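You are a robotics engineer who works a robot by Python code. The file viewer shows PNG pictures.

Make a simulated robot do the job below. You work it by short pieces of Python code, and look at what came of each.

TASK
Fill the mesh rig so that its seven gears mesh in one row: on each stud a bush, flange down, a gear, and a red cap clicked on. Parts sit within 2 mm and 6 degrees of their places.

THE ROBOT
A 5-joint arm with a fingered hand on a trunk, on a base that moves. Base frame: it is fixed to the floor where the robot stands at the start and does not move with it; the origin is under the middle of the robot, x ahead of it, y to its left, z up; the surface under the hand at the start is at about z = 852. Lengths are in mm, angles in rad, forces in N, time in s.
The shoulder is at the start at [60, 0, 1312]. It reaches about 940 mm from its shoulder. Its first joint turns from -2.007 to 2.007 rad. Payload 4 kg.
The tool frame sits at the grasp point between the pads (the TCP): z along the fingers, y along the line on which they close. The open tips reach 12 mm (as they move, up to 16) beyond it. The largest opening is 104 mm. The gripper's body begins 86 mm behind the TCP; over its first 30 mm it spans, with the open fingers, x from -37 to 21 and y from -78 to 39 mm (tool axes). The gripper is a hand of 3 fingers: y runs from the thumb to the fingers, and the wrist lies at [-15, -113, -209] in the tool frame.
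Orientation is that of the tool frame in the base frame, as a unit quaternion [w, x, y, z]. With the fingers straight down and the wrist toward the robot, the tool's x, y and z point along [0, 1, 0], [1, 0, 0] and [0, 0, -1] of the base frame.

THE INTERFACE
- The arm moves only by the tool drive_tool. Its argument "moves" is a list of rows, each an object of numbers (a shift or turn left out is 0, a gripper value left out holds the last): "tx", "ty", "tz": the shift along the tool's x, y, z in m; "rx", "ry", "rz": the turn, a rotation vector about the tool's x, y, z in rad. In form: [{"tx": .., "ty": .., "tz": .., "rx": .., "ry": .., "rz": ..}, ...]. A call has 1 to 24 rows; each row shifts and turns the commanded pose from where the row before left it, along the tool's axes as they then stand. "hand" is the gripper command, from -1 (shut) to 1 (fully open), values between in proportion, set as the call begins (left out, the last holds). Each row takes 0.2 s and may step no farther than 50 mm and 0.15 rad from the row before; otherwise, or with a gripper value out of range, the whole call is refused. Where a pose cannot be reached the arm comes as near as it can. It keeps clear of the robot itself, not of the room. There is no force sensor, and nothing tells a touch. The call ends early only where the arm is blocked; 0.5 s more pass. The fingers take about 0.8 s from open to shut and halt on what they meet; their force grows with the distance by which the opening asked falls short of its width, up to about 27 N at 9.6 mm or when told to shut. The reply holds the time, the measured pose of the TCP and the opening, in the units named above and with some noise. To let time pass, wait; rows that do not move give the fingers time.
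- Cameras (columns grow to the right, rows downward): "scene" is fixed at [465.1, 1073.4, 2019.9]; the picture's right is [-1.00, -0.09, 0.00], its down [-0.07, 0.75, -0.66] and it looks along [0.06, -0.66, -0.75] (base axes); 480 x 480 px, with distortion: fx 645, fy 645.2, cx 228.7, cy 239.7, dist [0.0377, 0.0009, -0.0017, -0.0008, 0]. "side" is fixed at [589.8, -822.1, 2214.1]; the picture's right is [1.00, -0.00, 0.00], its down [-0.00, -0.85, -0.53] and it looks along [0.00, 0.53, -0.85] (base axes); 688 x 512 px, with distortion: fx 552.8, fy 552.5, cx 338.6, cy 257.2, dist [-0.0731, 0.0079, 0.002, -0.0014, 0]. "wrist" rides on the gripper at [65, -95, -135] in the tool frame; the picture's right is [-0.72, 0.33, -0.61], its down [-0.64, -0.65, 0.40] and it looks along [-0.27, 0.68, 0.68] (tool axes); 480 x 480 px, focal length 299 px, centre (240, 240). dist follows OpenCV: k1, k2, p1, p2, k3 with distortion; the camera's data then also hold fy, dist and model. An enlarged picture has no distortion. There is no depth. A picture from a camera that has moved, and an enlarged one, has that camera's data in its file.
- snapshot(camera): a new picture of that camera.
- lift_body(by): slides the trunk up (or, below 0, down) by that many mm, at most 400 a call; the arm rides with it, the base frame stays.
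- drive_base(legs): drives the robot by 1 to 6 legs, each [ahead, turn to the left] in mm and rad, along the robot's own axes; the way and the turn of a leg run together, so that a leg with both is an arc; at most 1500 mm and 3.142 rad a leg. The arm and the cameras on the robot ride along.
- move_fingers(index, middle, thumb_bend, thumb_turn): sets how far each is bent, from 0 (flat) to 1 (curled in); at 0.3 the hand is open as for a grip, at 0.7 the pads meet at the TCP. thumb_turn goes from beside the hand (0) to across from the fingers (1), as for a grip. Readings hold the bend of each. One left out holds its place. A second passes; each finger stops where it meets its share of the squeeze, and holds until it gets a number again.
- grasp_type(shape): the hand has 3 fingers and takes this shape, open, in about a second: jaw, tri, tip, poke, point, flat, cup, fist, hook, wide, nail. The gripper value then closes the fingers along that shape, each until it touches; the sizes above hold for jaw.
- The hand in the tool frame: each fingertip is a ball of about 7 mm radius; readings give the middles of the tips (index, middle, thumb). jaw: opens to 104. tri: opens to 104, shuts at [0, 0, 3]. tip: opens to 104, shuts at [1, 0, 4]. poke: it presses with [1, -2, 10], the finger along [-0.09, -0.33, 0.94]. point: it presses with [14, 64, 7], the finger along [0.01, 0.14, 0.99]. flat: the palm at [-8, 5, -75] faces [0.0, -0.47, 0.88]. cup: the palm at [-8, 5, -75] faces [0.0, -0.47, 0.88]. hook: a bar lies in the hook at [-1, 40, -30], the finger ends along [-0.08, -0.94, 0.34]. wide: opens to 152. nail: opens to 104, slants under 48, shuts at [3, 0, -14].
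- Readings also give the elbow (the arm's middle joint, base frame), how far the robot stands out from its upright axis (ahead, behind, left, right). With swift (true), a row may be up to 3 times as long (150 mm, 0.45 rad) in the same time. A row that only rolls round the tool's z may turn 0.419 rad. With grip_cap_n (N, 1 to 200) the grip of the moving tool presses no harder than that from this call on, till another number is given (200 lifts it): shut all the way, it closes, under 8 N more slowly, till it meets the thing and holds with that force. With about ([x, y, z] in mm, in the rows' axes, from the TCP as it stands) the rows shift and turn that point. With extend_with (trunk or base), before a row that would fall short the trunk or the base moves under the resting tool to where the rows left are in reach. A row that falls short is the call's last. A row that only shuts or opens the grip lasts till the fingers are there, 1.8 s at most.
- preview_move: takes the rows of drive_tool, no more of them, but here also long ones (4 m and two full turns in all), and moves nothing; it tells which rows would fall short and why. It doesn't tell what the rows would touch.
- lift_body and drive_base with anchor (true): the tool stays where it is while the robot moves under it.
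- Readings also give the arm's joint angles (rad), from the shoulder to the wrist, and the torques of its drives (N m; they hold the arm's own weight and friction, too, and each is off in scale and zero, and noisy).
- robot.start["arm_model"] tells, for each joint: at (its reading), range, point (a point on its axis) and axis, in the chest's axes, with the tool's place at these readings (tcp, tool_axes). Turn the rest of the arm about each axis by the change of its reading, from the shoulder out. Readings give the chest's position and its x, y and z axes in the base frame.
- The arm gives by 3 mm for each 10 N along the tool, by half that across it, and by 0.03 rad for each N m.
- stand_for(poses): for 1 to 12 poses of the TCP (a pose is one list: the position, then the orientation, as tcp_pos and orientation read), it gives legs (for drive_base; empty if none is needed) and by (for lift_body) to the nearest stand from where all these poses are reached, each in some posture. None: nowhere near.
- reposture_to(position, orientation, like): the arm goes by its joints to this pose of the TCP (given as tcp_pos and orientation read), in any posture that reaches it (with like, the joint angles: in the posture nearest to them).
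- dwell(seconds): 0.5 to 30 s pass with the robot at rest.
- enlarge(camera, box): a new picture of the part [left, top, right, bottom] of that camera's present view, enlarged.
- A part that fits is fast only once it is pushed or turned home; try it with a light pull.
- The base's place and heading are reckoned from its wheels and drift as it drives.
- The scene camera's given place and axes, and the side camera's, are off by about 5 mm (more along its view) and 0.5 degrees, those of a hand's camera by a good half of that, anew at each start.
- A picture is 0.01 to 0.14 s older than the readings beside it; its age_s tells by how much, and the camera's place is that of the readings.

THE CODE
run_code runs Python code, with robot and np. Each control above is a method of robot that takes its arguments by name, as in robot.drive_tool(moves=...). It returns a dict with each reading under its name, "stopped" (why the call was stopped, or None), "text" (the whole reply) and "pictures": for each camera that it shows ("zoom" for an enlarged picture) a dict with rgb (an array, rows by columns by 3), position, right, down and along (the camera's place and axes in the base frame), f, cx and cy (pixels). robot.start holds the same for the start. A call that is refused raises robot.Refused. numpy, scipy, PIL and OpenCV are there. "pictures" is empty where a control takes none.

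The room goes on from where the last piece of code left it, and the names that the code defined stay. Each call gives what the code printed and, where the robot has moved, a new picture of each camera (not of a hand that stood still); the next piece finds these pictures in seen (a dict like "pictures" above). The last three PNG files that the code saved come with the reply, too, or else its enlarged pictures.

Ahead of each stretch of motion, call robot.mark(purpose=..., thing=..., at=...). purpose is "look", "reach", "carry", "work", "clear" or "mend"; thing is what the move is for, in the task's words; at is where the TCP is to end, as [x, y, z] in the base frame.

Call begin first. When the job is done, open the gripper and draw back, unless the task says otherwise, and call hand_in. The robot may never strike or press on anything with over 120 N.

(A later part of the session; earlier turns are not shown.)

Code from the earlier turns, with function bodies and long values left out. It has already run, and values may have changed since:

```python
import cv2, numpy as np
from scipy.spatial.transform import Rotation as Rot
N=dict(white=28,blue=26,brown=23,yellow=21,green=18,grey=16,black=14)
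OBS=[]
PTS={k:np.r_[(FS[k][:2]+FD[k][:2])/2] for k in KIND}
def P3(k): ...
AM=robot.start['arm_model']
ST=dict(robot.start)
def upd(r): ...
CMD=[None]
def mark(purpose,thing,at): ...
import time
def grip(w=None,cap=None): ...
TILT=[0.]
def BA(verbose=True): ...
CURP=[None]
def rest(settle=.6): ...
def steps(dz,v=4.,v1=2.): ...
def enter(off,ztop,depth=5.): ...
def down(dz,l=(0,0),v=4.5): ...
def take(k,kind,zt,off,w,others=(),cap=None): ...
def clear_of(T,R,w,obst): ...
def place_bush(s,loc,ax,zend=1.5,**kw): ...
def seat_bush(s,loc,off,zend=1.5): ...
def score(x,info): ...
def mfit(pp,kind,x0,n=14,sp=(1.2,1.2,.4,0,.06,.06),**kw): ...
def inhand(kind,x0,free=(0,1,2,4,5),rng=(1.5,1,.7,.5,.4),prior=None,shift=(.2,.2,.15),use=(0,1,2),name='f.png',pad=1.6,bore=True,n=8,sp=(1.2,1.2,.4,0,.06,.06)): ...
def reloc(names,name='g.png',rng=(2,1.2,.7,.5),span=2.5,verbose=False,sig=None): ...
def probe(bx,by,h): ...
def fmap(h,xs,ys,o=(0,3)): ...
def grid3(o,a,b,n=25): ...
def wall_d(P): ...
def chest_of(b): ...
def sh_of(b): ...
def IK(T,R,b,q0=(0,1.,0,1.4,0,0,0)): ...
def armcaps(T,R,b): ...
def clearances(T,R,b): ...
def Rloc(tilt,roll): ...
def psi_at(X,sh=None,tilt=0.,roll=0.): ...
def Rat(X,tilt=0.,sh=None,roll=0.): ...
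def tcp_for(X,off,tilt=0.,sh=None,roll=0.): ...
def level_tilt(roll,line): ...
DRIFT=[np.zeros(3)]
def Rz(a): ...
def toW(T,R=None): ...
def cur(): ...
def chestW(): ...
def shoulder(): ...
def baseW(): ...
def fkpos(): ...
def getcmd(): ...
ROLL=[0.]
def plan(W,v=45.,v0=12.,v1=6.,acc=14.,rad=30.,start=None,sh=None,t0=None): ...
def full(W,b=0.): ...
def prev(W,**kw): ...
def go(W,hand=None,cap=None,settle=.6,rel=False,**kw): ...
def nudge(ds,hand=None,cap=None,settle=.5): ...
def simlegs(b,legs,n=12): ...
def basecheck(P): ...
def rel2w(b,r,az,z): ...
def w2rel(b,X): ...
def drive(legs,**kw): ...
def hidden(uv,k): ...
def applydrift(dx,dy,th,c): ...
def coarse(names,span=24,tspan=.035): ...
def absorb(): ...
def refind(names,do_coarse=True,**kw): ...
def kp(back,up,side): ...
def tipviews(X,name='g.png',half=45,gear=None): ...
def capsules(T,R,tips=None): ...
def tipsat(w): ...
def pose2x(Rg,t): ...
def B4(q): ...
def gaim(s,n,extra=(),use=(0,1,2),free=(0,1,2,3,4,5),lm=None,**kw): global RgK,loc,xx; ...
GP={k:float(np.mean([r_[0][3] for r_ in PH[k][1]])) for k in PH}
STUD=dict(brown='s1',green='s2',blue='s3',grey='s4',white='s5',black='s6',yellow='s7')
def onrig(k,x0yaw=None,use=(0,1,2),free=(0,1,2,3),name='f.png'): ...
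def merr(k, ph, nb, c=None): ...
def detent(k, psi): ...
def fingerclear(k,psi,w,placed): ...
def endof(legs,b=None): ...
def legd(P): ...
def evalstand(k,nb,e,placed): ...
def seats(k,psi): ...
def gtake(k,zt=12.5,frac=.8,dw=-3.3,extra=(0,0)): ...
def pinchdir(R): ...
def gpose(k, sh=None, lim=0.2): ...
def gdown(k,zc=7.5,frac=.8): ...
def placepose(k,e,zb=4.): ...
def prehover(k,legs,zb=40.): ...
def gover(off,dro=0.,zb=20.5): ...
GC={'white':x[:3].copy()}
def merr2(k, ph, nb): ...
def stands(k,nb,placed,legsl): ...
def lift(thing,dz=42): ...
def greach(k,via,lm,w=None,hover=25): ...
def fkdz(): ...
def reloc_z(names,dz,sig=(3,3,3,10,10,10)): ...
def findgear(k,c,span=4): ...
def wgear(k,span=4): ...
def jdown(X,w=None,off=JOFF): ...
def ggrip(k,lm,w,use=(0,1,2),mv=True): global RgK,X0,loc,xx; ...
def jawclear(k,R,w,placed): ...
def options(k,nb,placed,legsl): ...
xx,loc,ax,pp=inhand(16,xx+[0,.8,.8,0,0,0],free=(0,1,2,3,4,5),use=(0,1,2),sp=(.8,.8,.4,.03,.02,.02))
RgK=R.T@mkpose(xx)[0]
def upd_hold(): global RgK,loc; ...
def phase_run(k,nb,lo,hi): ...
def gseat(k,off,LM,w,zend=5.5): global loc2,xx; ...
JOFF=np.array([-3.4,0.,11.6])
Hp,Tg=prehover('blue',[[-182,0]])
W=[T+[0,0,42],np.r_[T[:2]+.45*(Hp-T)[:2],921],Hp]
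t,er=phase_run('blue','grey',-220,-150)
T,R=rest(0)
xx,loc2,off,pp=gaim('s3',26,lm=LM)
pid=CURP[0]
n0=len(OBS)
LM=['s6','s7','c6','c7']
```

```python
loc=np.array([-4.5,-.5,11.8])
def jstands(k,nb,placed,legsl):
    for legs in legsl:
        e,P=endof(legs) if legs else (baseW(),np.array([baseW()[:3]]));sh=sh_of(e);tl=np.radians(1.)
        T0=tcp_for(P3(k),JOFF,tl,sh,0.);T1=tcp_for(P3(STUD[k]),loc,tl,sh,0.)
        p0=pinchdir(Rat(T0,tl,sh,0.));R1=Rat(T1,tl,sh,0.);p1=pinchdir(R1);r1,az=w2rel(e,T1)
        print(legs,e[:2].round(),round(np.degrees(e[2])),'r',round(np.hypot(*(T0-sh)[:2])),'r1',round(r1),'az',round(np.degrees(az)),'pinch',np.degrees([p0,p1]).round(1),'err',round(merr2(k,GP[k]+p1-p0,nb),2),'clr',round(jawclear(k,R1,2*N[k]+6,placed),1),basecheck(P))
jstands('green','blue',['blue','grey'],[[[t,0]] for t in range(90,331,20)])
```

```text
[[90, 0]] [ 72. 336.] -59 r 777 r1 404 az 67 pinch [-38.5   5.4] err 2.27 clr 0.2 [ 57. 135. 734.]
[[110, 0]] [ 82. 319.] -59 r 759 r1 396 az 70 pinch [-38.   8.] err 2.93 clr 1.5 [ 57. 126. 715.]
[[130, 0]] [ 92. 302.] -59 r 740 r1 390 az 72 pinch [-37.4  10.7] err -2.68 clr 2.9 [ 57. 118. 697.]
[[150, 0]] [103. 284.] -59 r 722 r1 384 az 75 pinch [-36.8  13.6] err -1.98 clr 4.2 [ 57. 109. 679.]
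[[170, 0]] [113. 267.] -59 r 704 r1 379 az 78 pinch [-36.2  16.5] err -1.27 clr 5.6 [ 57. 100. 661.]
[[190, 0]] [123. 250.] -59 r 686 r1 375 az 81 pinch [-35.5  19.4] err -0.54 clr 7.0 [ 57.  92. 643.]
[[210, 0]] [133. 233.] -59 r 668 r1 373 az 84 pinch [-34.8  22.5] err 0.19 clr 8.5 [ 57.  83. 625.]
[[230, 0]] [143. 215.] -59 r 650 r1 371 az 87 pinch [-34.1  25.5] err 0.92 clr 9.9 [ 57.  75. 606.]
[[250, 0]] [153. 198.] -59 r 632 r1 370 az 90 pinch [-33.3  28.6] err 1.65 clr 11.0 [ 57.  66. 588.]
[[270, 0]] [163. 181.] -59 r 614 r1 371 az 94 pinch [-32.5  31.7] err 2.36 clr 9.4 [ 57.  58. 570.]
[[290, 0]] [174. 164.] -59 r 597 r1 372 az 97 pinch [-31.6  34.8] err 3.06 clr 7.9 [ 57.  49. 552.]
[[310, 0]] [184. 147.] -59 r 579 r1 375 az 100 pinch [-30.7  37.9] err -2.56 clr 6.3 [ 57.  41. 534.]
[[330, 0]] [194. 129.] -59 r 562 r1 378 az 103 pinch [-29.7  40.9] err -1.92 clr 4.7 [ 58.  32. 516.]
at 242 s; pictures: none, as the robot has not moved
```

```python
JOFF=np.array([-4.4,0.,11.6]);TL=np.radians(1.)
e,P=endof([[205,0]]);G=tcp_for(P3('green'),JOFF,TL,sh_of(e),0.);print(clearances(G,Rat(G,TL,sh_of(e),0.),e))
lift('blue gear')
mark('reach','green gear',G)
drive([[205,0]])
jstands('green','blue',['blue','grey'],[[]])
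def jreach(k,via,w,hover=24,off=None,tl=None):
    off=JOFF if off is None else off;tl=TL if tl is None else tl
    H=tcp_for(P3(k),off,tl,None,0.)+[0,0,hover]
    last=np.array(via[-1][:2]) if len(via) else CMD[0][0][:2];u=(last-H[:2])/np.linalg.norm(last-H[:2])
    W=[np.r_[v,tl,0] for v in via]+[np.r_[H+np.r_[8*u,18],tl,0],np.r_[H,tl,0]]
    prev(W);go(W,hand=w,rad=60)
print(CMD[0][0])
jreach('green',[[640,20,934],[690,-125,930]],52)
dz=fkdz();print(dz)
refind(['green','c2','c1','c4','brown'])
T,R=rest(0);print('gear in tool',R.T@(P3('green')-T),ST['fingertips'])
```

```text
card knuckle 139  wall pip 212  q [-0.43  1.    1.47  0.01  0.  ] err 0.0
3 rows; cmd [480.65 375.52 927.78] read-cmd [1.38 0.22 1.82] fk-cmd [-0.87 -1.6   1.51] w 58.2 t 243.3
stopped None t 245.2 base [ 134.19  229.6    -1.03 1174.1 ] wanted [130.51 237.    -1.04] odo [136.3, 232.2, -1.027] cmd [588.26 193.31 929.17] cmd-rode [-0.21 -0.43  1.3 ] fk-cmd [-0.65 -1.17  0.2 ]
[] [134. 230.] -59 r 665 r1 373 az 85 pinch [-34.6  23. ] err 0.27 clr 8.7 [111.  83. 621.]
[588.26 193.31 929.17]
12 rows: every row is in reach
12 rows; cmd [ 720.51 -186.76  888.12] read-cmd [ 0.08 -1.28  1.18] fk-cmd [ 0.52 -0.15  0.4 ] w 52.1 t 247.9
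0.3994597797767483
coarse [ 1.54 -1.   -2.    0.01] 3
green [ 0.2 -0.5]; c2 [-0.7 -0.7]; c1 [-0.3  0.3] BAD
true-cmd [-0.38  0.86  0.59] [-0.01  0.13  0.07] fk-cmd [ 0.52 -0.15  0.4 ]
drift [-8.18 -5.31] -0.41 base [ 131.81  227.99   -1.03 1172.9 ]
green [-0.2  0.4]; c2 [-0.9  0. ]; c1 [-0.8  0.9] BAD
true-cmd [0.04 0.06 0.62] [-0.05  0.04  0.02] fk-cmd [ 0.52 -0.15  0.4 ]
gear in tool [-2.77  0.05 36.24] [[6.4, 32.8, 4.2], [-10.9, 33.2, 3.8], [0.2, -33.8, 1.8]]
at 248 s; pictures: scene, wrist, side, g.png
```

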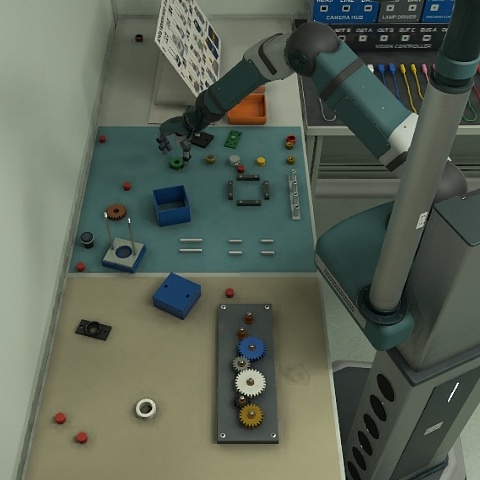

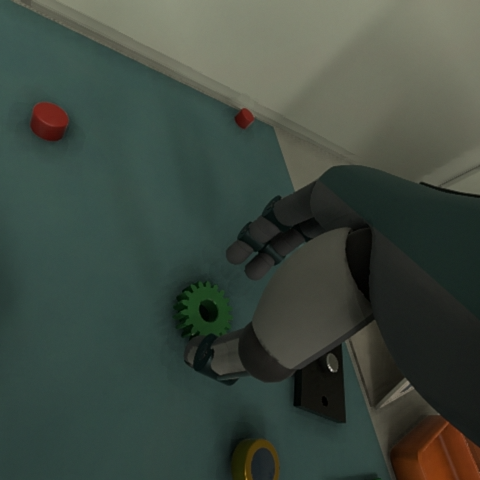

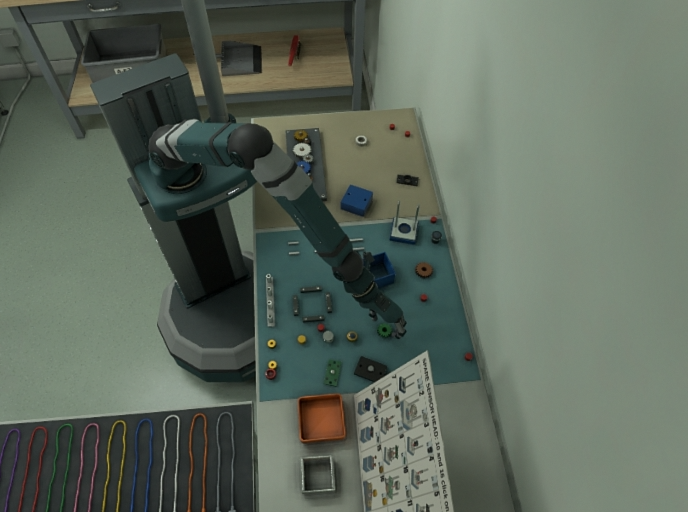

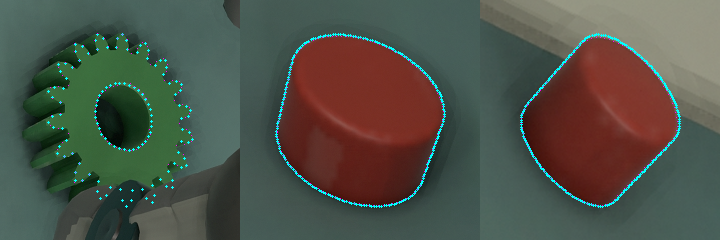

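```python
G=jdown(P3('green'),off=JOFF)
reloc(['green','c2','c1']);T,R=rest(0);e=R.T@(P3('green')-T);print('gear in tool',e)
if np.abs(e-JOFF).max()<1.6:
    ggrip('green',['c2','c1'],25.)
    x=onrig('blue',use=(0,),free=(0,1,3),name='a.png');GP['blue']=x[3];GC['blue']=x[:3].copy()
    options('green','blue',['blue','grey'],[[]]+[[[t,0]] for t in (40,20,-20,-40,-60)])
```

```text
move [  1.34   1.08 -24.64]
5 rows; cmd [ 720.47 -186.82  863.48] fk-cmd [-0.89  1.34 -0.53] w 51.6 torq [-0.7, -21.04, -4.72, -0.81] t 249.2
green [ 0.3 -1.3]; c2 [-0.3 -1.6]; c1 [-0.6 -0.8] BAD
true-cmd [-0.29  1.41  0.23] [ 0.04  0.12 -0.04] fk-cmd [-0.89  1.34 -0.53]
gear in tool [-5.4   1.12 11.22]
grip w 30.1 [0.63, 0.57, 0.58, 1.0] [[6.1, 18.6, 3.2], [-11.8, 24.3, 3.3], [1.1, -20.6, 1.8]] t 250.3 None
c2 [ 0.4 -1.7]; c1 [ 0.6 -1.6] BAD
true-cmd [ 0.1   1.35 -0.38] [ 0.08  0.07 -0.11] fk-cmd [-0.89  1.34 -0.56]
world [ 715.8  -193.96  852.3 ] ang [-0.15 -0.82  8.43] loc [-9.72  0.67 10.81] axis(tool) [5.47 7.39] [71, 96, 21] 0.237 [ 0.02 -0.05 -0.    0.01 -0.04 -0.01] scores [47, 46, 37, 36]
moved by [-2.42 -3.39 -0.2 ] 4.818490010321131 [-0.82  8.43]
world [479.36 370.61 872.82] ang [-16.29   0.     0.  ] loc [ 323.71 -512.25  -17.55] axis(tool) [0.07 0.92] [317] 0.114 [-0.  0.] scores [163, 163, 163, 163]
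blue on s3 [-0.57  0.06  4.  ] [-16.29   0.     0.  ]
[] [132. 228.] h -59 r 374 az 85 pinch 23.8 err 1.9 clr 5.3 [113.  86. 619.]
[[40, 0]] [152. 194.] h -59 r 372 az 91 pinch 30.0 err -2.46 clr 5.7 [115.  69. 582.]
[[20, 0]] [142. 211.] h -59 r 372 az 88 pinch 26.9 err 2.86 clr 6.9 [114.  77. 601.]
[[-20, 0]] [121. 245.] h -59 r 377 az 82 pinch 20.8 err 0.96 clr 3.7 [104.  87. 620.]
[[-40, 0]] [111. 262.] h -59 r 381 az 79 pinch 17.9 err 0.03 clr 2.2 [ 96.  87. 622.]
[[-60, 0]] [101. 279.] h -59 r 385 az 76 pinch 15.0 err -0.88 clr 0.6 [ 88.  88. 623.]
at 250 s; pictures: scene, wrist, side, g.png, f.png, a.png
```

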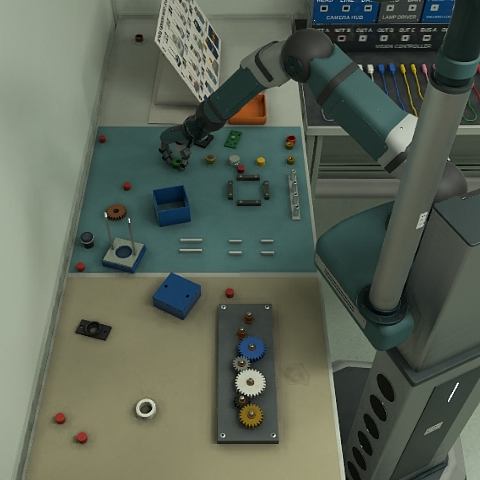

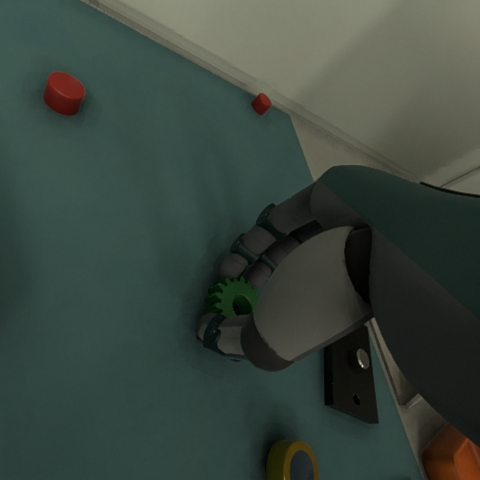

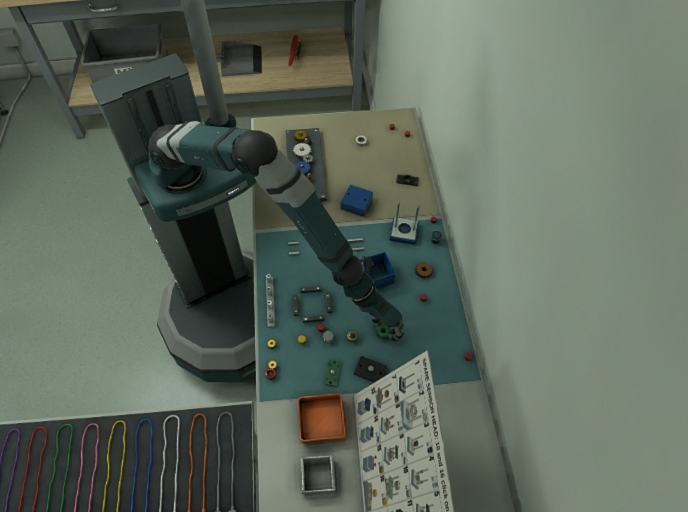

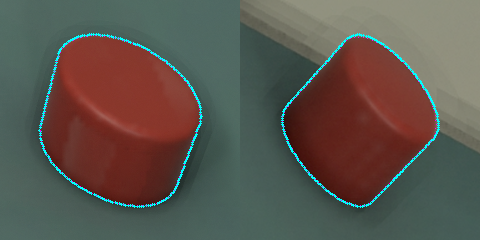

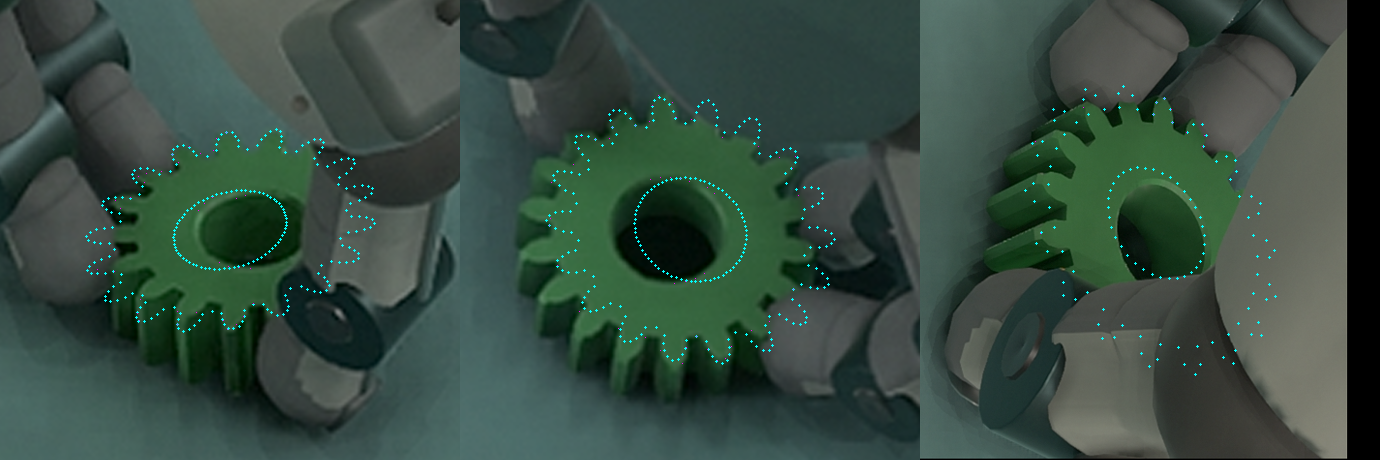

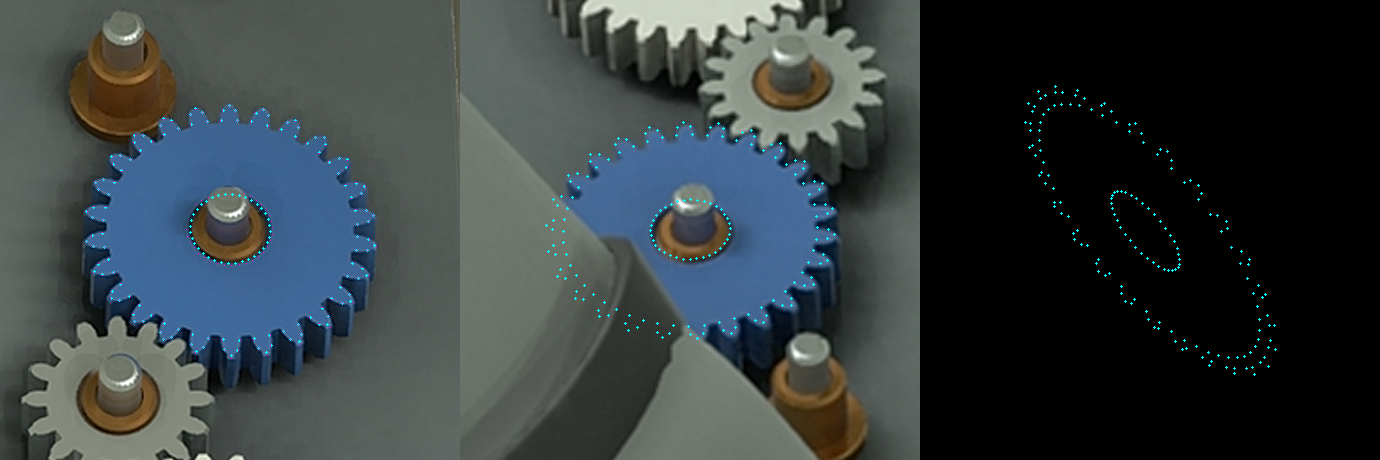

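```python
T,R=rest(0)
mark('mend','green gear',T+R@np.array([-10,0,0]))
grip(52);time.sleep(.2)
ps,o=findgear('green',(T+R@np.array([-11,0,11])),5)
reloc(['c2','c1']);T,R=rest(0)
print(R.T@(o[1][0][:3]-T),R.T@(o[0][0][:3]-T))
```

```text
grip w 53.3 [0.5, 0.5, 0.5, 1.0] [[6.6, 33.1, 4.4], [-11.1, 34.7, 4.0], [-0.8, -34.9, 2.6]] t 251.7 None
[array([ 714.17, -193.89,  852.52,   -9.68]), array([ 714.16, -194.28,  852.52,   -9.11])]
c2 [ 0.2 -1.7]; c1 [ 0.3 -1.3] BAD
true-cmd [ 0.18  1.31 -0.29] [ 0.07  0.08 -0.11] fk-cmd [-0.53  1.04  0.68]
[-10.91  -0.59  10.64] [-10.59  -0.81  10.64]
at 252 s; pictures: scene, wrist, side, a.png, g.png
```

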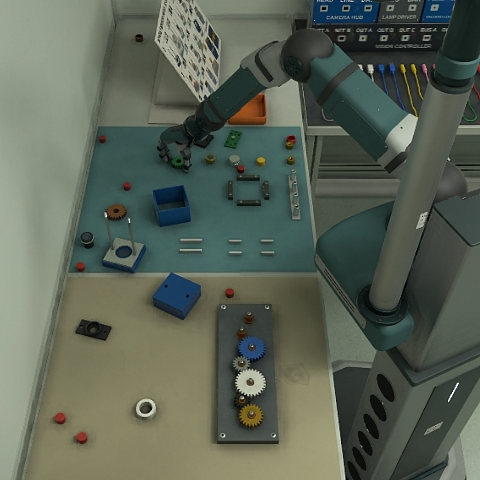

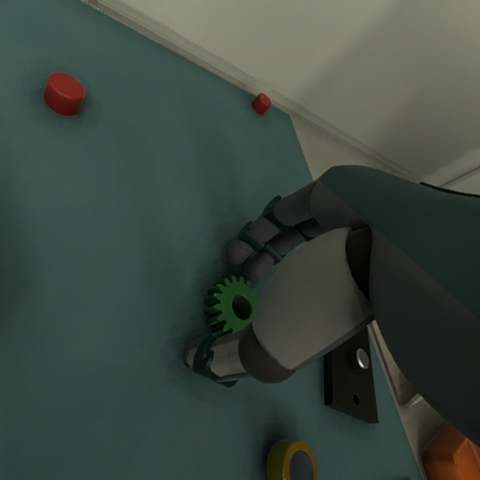

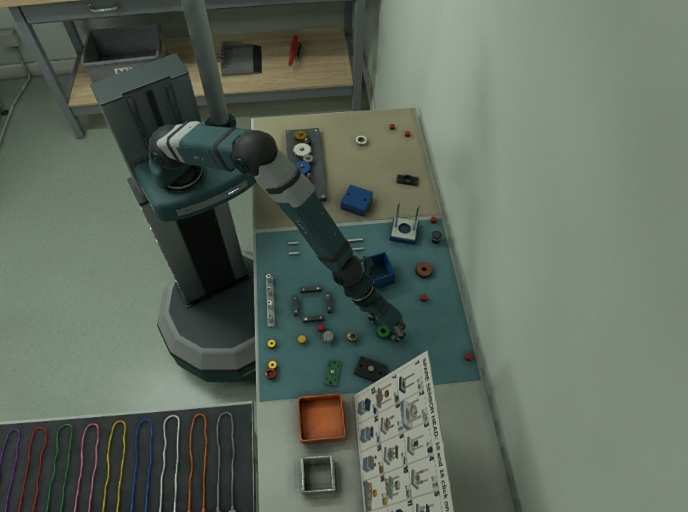

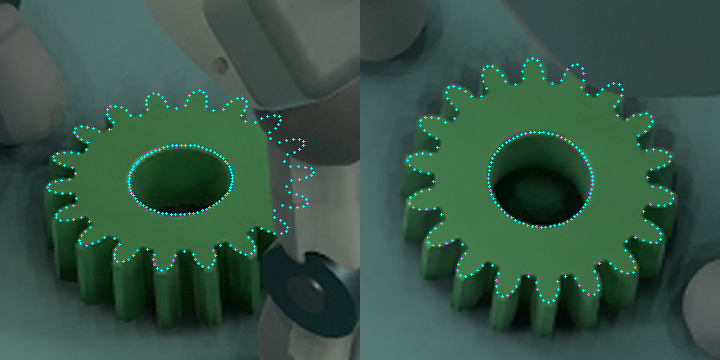

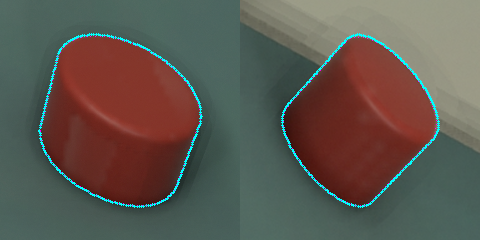

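```python
PTS['green']=np.array([714.16,-194.1]);GP['green']=np.radians(-9.4)
JOFF=np.array([-1.0,.8,11.5])
G=P3('green')-R@JOFF;d=G-T;print(d)
nudge([.35*d+[0,0,.6],.45*d,.2*d-[0,0,.6]])
reloc(['c2','c1']);x=wgear('green',2);T,R=rest(0);e=R.T@(x[:3]-T);print('gear in tool',e,R.T@(P3('green')-T))
if np.abs(e-JOFF).max()<1.5:
    ggrip('green',['c2','c1'],25.5,mv=False)
    options('green','blue',['blue','grey'],[[]]+[[[t,0]] for t in (80,60,40,20,-20,-40,-60)])
```

```text
[-6.75 -7.22  0.84]
3 rows; cmd [ 713.72 -194.04  864.32] fk-cmd [ 0.81 -0.77  0.35] w 52.5 torq [-0.72, -21.06, -5.17, -0.89] t 252.7
c2 [-0.6  0.1]; c1 [ 1.1 -0.3]
true-cmd [ 0.05  0.19 -0.12] [0.11 0.1  0.13] fk-cmd [ 0.81 -0.77  0.35]
wrist sees green [-0.08 -0.19  0.  ] 0.08231159286159129
gear in tool [-0.2   0.32 11.68] [ 0.    0.28 11.68]
grip w 29.6 [0.58, 0.58, 0.58, 1.0] [[5.6, 22.8, 4.1], [-11.0, 23.7, 4.0], [0.7, -22.6, 3.1]] t 253.8 None
c2 [-0.6 -0.1]; c1 [ 0.8 -0.4]
true-cmd [ 0.1   0.31 -0.09] [0.09 0.09 0.1 ] fk-cmd [ 0.15 -0.3  -0.47]
world [ 714.02 -195.37  852.45] ang [-8.54 -0.33 -0.18] loc [-1.24  0.93 11.8 ] axis(tool) [0.26 0.57] [178, 172, 124] 0.146 [ 0.09  0.19 -0.03 -0.    0.09 -0.09] scores [187, 187, 187, 187]
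moved by [-0.14 -1.27 -0.07] 0.8576482403025095 [-0.33 -0.18]
[] [132. 228.] h -59 r 373 az 84 pinch 22.5 err -0.77 clr 12.1 [113.  86. 619.]
[[80, 0]] [173. 159.] h -59 r 373 az 96 pinch 34.8 err 3.08 clr 9.7 [117.  51. 546.]
[[60, 0]] [163. 177.] h -59 r 372 az 93 pinch 31.7 err 2.12 clr 11.1 [116.  60. 564.]
[[40, 0]] [152. 194.] h -59 r 371 az 90 pinch 28.7 err 1.15 clr 12.5 [115.  69. 582.]
[[20, 0]] [142. 211.] h -59 r 372 az 87 pinch 25.6 err 0.19 clr 13.5 [114.  77. 601.]
[[-20, 0]] [122. 245.] h -59 r 376 az 81 pinch 19.5 err -1.71 clr 10.7 [104.  87. 620.]
[[-40, 0]] [111. 262.] h -59 r 380 az 78 pinch 16.6 err -2.64 clr 9.3 [ 96.  87. 622.]
[[-60, 0]] [101. 279.] h -59 r 385 az 75 pinch 13.7 err 2.74 clr 7.9 [ 88.  88. 623.]
at 254 s; pictures: scene, wrist, side, a.png, g.png, f.png
```

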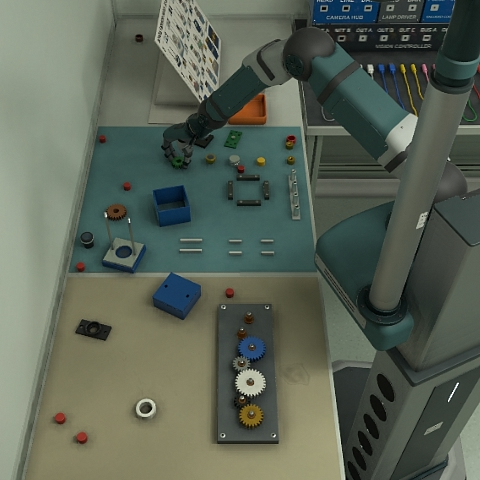

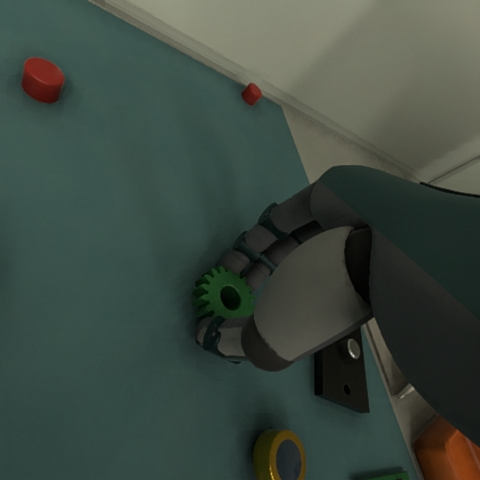

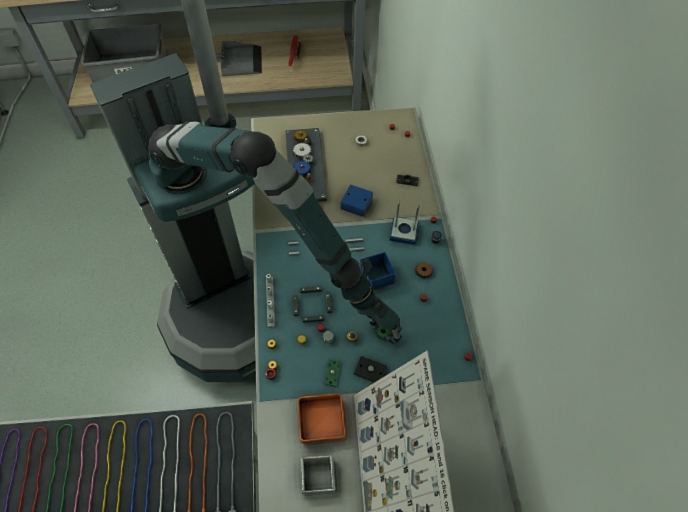

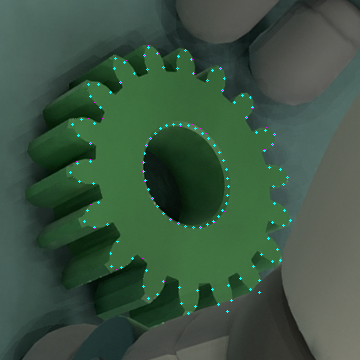

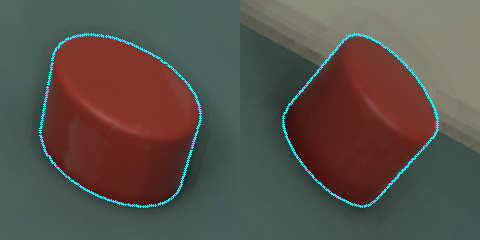

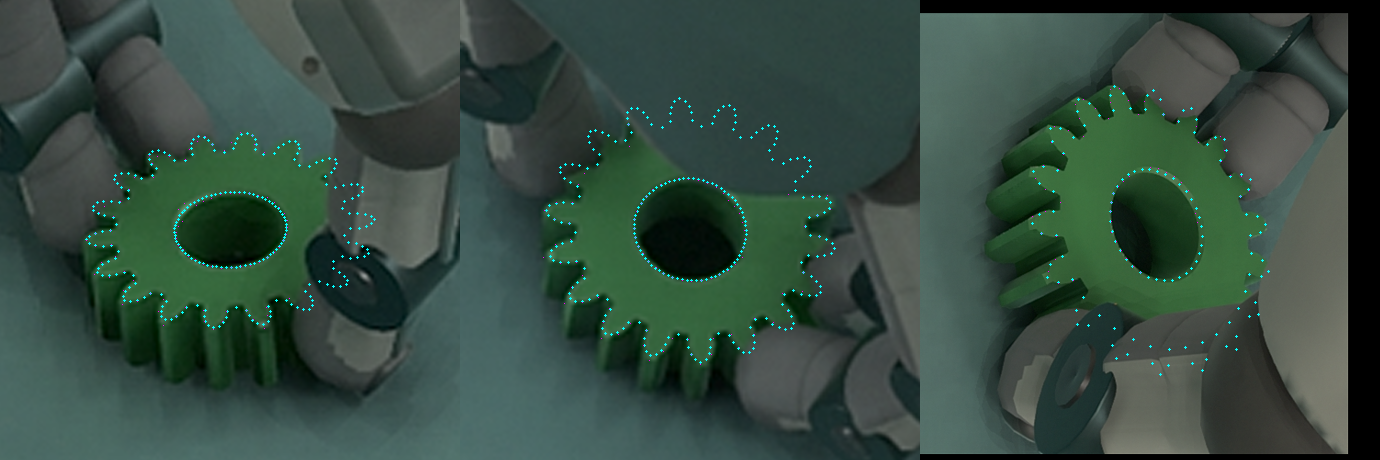

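```python
T,R=rest(0);ro=np.radians(-2.2)
Tg=tcp_for(P3('s2')+[0,0,33],loc,TL,None,ro)
W=[np.r_[T+[0,0,52],TL,0],np.r_[660,-70,938,TL,0],np.r_[600,110,934,TL,ro/2],np.r_[Tg[:2]+[14,-45],928,TL,ro],np.r_[Tg+[0,0,10],TL,ro],np.r_[Tg,TL,ro]]
prev(W);mark('carry','green gear',Tg-[0,0,29])
go(W,v0=8,rad=50)
LM=['s1','s3','s6','c5','c6','c7']
refind(LM)
xx,loc2,off,pp=gaim('s2',18,lm=LM);upd_hold()
options('green','blue',['blue','grey'],[[]])
```

```text
17 rows: would fall short: row 13, 14 (row 13: joint 3 at its end (1 is at the shoulder); short by 22.0 mm and 0.052 rad; the last pose is in reach with the trunk moved by 50.0 mm; with extend_with the robot looks for a place from which the rows are in reach)
17 rows; cmd [501.24 333.86 913.58] read-cmd [ 41.06 -94.54  16.42] fk-cmd [ 41.74 -94.56  16.9 ] w 31.3 t 257.1
coarse [ 0.7   9.   14.    0.04] 6
s1 [-1.8  1.1] BAD; s3 [ 3.  -0.5]; s6 [0. 0.] BAD; c5 [0. 0.] BAD; c6 [0. 0.] BAD; c7 [0. 0.] BAD
true-cmd [-2.15  0.59 -1.4 ] [ 0.17  0.13 -0.03] fk-cmd [ 45.02 -93.04  16.9 ]
drift [11.04 -8.61] 1.62 base [ 142.55  229.61   -0.99 1172.9 ]
s1 [0.2 3.4] BAD; s3 [0.8 0. ]; s6 [0. 0.] BAD; c5 [0. 0.] BAD; c6 [0. 0.] BAD; c7 [0. 0.] BAD
true-cmd [-0.57 -0.02 -0.38] [ 0.06  0.03 -0.  ] fk-cmd [ 45.07 -93.02  16.9 ]
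s1 [0.2 3.4] BAD; s3 [0.8 0. ]; s6 [0. 0.] BAD; c5 [0. 0.] BAD; c6 [0. 0.] BAD; c7 [0. 0.] BAD
true-cmd [-0.56 -0.02 -0.37] [ 0.06  0.03 -0.  ] fk-cmd [ 45.07 -93.02  16.9 ]
world [508.48 347.64 902.47] ang [53.72 -1.61 -2.5 ] loc [-0.88  0.33 10.76] axis(tool) [ 1.23 -0.59] [15, 60, 126] 0.133 [-0.02  0.05 -0.02 -0.01  0.02  0.02] scores [78, 78, 78, 78]
OFF [ 5.57 14.68 33.64] yaw/tilt [53.72 -1.61 -2.5 ] pred [ 6.29 14.61 32.63] [53.34 -1.26 -1.03]
[] [143. 230.] h -57 r 362 az 82 pinch 24.9 err 0.05 clr 13.1 [107.  79. 614.]
at 257 s; pictures: scene, wrist, side, g.png, f.png
```

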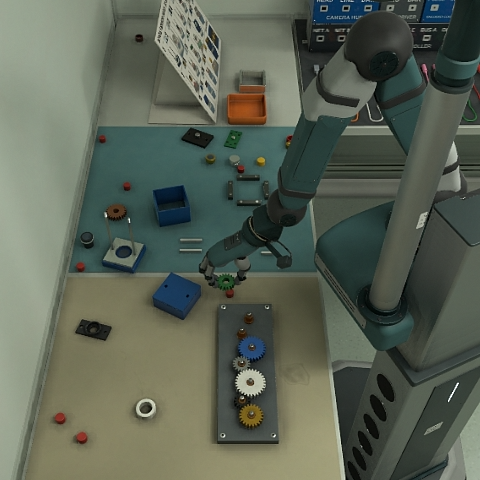

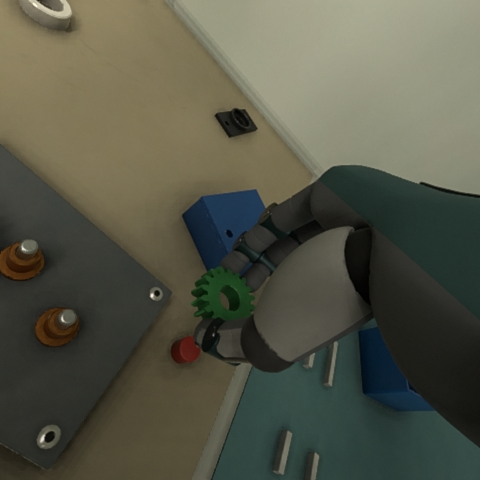

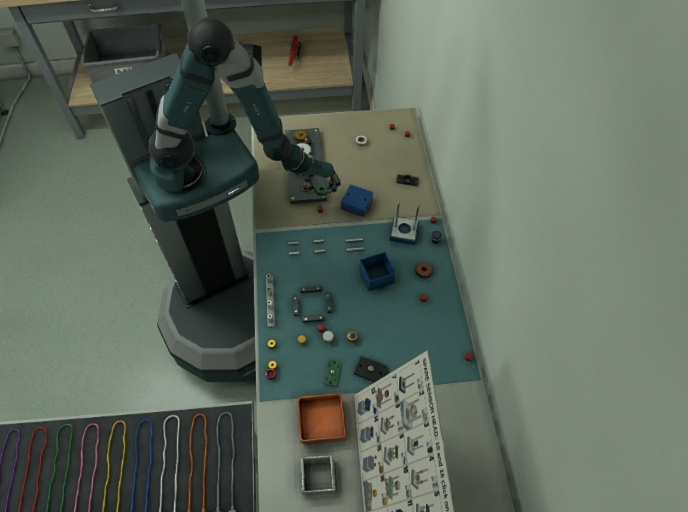

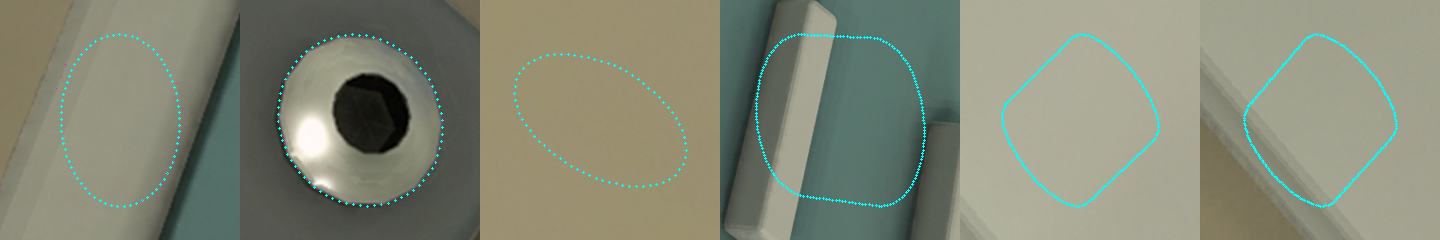

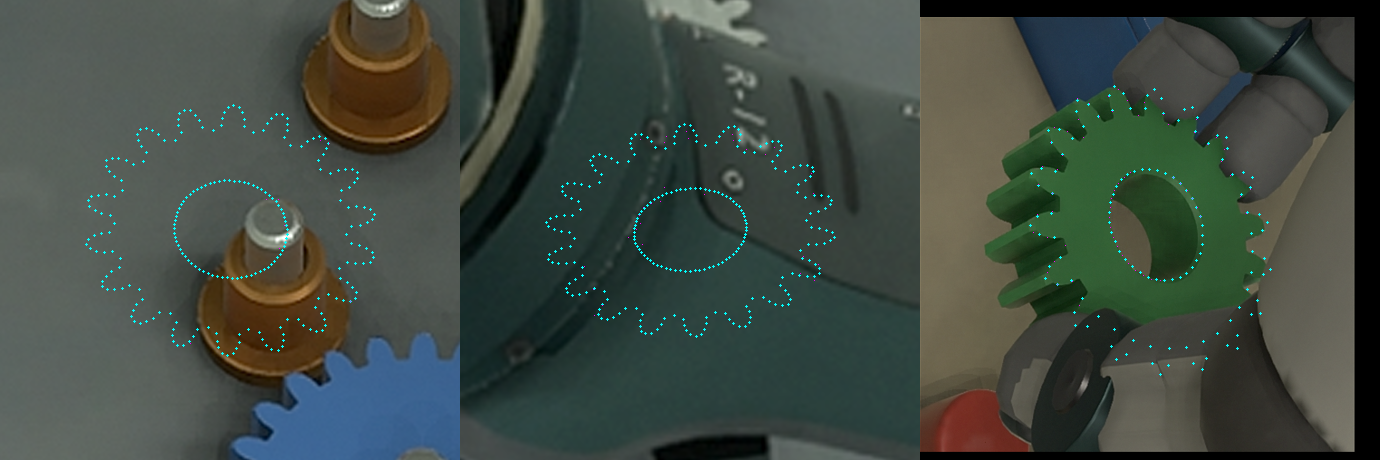

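```python
print(ST['stopped'],ST.get('cut short'),ST['joint angles'],[ (j['range']) for j in (AM['joints'] if isinstance(AM,dict) and 'joints' in AM else [])])
print(DRIFT)
pid=CURP[0];print(pid,[(o[1],o[4]) for o in OBS[-12:]])
```

```text
None leg 1 [-1.157, 0.365, 0.0, 2.557, 0.0, -0.438, -0.033] []
[array([11.04, -8.61,  0.03])]
106 [(98, 'green_was99'), (98, 'c2'), (99, 'green_was99'), (99, 'c2'), (100, 'c2'), (101, 'c2'), (102, 'c2'), (102, 'c1'), (103, 'c2'), (103, 'c1'), (105, 's3'), (106, 's3')]
at 257 s; pictures: none, as the robot has not moved
```

```python
OBS[:]=[o for o in OBS if not(o[0]=='wrist' and isinstance(o[1],int) and o[1]>=104)]
BA(False);CURP[0]=None
DRIFT[0]=np.array([-8.18,-5.31,np.radians(-.41)])
getcmd();print(CMD[0][0],fkpos(),baseW(),P3('s3'),P3('s2'))
T,R=CMD[0];print(np.degrees(Rot.from_matrix(Rat(T,TILT[0],None,ROLL[0]).T@R).as_rotvec()),np.degrees([TILT[0],ROLL[0]]))
print(type(AM));print(robot.start['arm_model'] if len(str(robot.start['arm_model']))<2500 else str(robot.start['arm_model'])[:2500])
```

```text
[541.32 239.52 929.69] [542.97 239.33 930.48] [ 131.69  228.1    -1.03 1172.9 ] [479.89 370.54 868.83] [502.9  332.94 868.83]
[0.17 0.19 0.13] [ 1.  -2.2]
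<class 'dict'>
{'at': [-0.00262, 0.86568, 0.0, 1.69018, 0.0, -0.06004, 0.00227], 'range': [[-1.95477, 1.95477], [-0.31416, 2.70526], [0.0, 0.0], [0.03491, 2.56563], [0.0, 0.0], [-2.00713, 2.00713], [-3.00197, 3.00197]], 'point': [[59.9, -0.1, -99.9], [59.9, -0.1, 0.1], [137.5, 0.1, 66.1], [342.6, 0.6, 191.6], [436.5, 0.9, 117.7], [569.8, 1.3, -83.3], [611.9, 1.4, -139.2]], 'axis': [[0.0001, 0.0001, -1.0], [-0.0027, 1.0, 0.0001], [0.0, 0.0, 0.0], [-0.0027, 1.0, 0.0001], [0.0, 0.0, 0.0], [-0.0027, 1.0, 0.0001], [0.6019, 0.0017, -0.7986]], 'slides': [False, False, False, False, False, False, False], 'tcp': [683.3, 16.8, -292.5], 'tool_axes': [[-0.0009, 1.0, 0.0014], [1.0, 0.0009, 0.0001], [0.0001, 0.0014, -1.0]]}
at 257 s; pictures: scene, wrist, side
```

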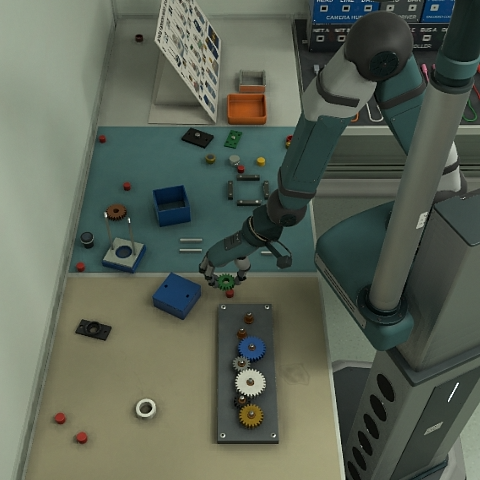

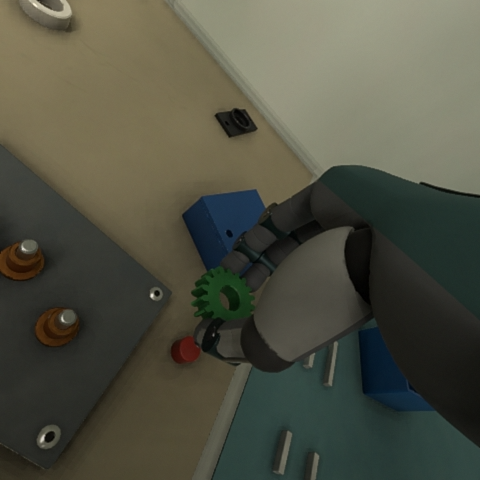

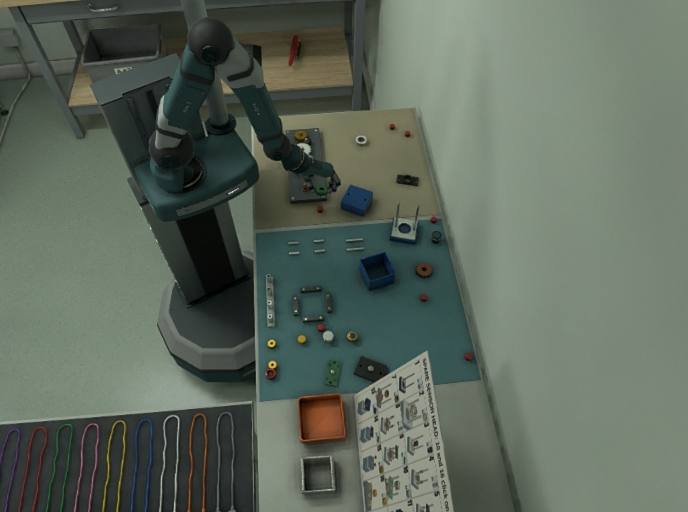

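```python
mark('carry','green gear',Tg-[0,0,29])
upd(robot.lift_body(by=90,anchor=True));print(ST['stopped'],ST['chest position'])
time.sleep(.3);CURP[0]=None;getcmd();print(CMD[0][0],fkpos())
T,R=CMD[0];print(np.degrees(Rot.from_matrix(Rat(T,TILT[0],None,ROLL[0]).T@R).as_rotvec()))
def ok(W,**kw):
    import io,contextlib
    f=io.StringIO()
    with contextlib.redirect_stdout(f): prev(W,**kw)
    s=f.getvalue();print(s.strip());return 'every row is in reach' in s and 'short' not in s
def sgo(W,**kw):
    k2={k:v for k,v in kw.items() if k in ('v','v0','v1','rad')}
    if not ok(W,**k2): raise RuntimeError('not in reach')
    go(W,**kw)
    if np.linalg.norm(fkpos()-CMD[0][0])>8: raise RuntimeError('fell short '+str(ST['stopped']))
ro=np.radians(-2.2);Tg=tcp_for(P3('s2')+[0,0,33],loc,TL,None,ro)
W=[np.r_[Tg[:2]+[8,-20],925,TL,ro],np.r_[Tg,TL,ro]]
ok(W+[np.r_[Tg-[0,0,30],TL,ro]])
```

```text
None [139.3, 233.2, 1263.8]
[542.32 239.52 930.45] [543.14 239.65 930.85]
[0.18 0.19 0.3 ]
6 rows: every row is in reach
at 259 s; pictures: scene, wrist, side
```

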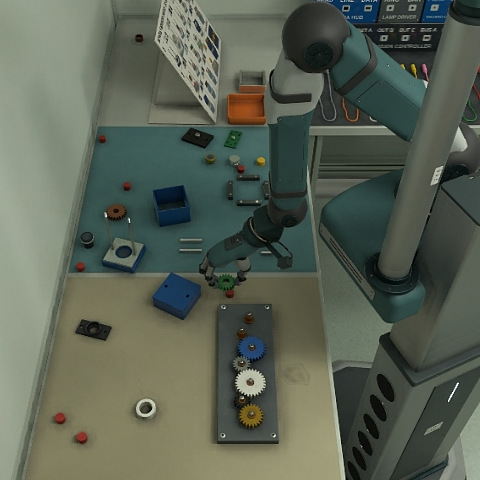

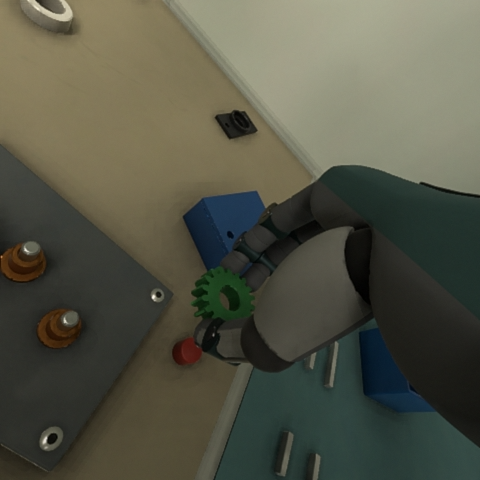

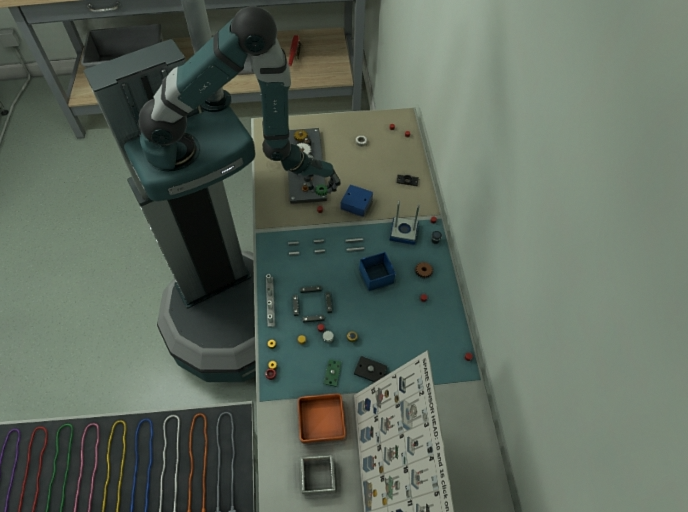

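```python
sgo(W,rad=30)
LM=['s1','s3','s6','c5','c6','c7']
refind(LM)
xx,loc2,off,pp=gaim('s2',18,lm=LM);upd_hold()
options('green','blue',['blue','grey'],[[]])
```

```text
5 rows: every row is in reach
5 rows; cmd [501.96 333.76 912.57] read-cmd [ 2.   -0.13 -0.37] fk-cmd [3.32 0.14 0.4 ] w 31.3 t 260.4
coarse [ 4.13  4.    4.   -0.01] 6
s1 [-0.  -0.2]; s3 [-0.1 -0. ]; s6 [0.  0.5]; c5 [-0.3 -0. ]; c6 [1.2 0.9]; c7 [1.2 1.1]
true-cmd [ 0.34  0.1  -0.39] [ 0.03 -0.12  0.03] fk-cmd [3.32 0.12 0.4 ]
drift [-5.72  1.64] -0.73 base [ 136.54  232.95   -1.04 1263.4 ]
s1 [ 0.3 -0.1]; s3 [0.3 0.1]; s6 [0.4 0.6]; c5 [-0.  0.]; c6 [1.7 0.8]; c7 [1.7 1.1]
true-cmd [ 0.01 -0.02 -0.39] [ 0.03 -0.1  -0.  ] fk-cmd [3.32 0.12 0.4 ]
s1 [ 0.3 -0.1]; s3 [0.3 0.1]; s6 [0.4 0.6]; c5 [-0.  0.]; c6 [1.7 0.8]; c7 [1.6 1. ]
true-cmd [ 0.01 -0.03 -0.38] [ 0.03 -0.09 -0.  ] fk-cmd [3.32 0.12 0.4 ]
world [507.83 336.38 900.41] ang [51.97 -2.18 -0.75] loc [-1.66  0.58 11.84] axis(tool) [0.86 1.16] [205, 206, 133] 0.137 [ 0.07  0.08  0.01  0.06  0.06 -0.02] scores [223, 223, 223, 223]
OFF [ 4.91  3.45 31.59] yaw/tilt [51.97 -2.18 -0.75] pred [ 4.34  4.07 32.63] [51.53 -1.79 -2.5 ]
[] [137. 233.] h -59 r 368 az 84 pinch 24.2 err 0.0 clr 12.3 [107.  80. 624.]
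at 260 s; pictures: scene, wrist, side, g.png, f.png
```

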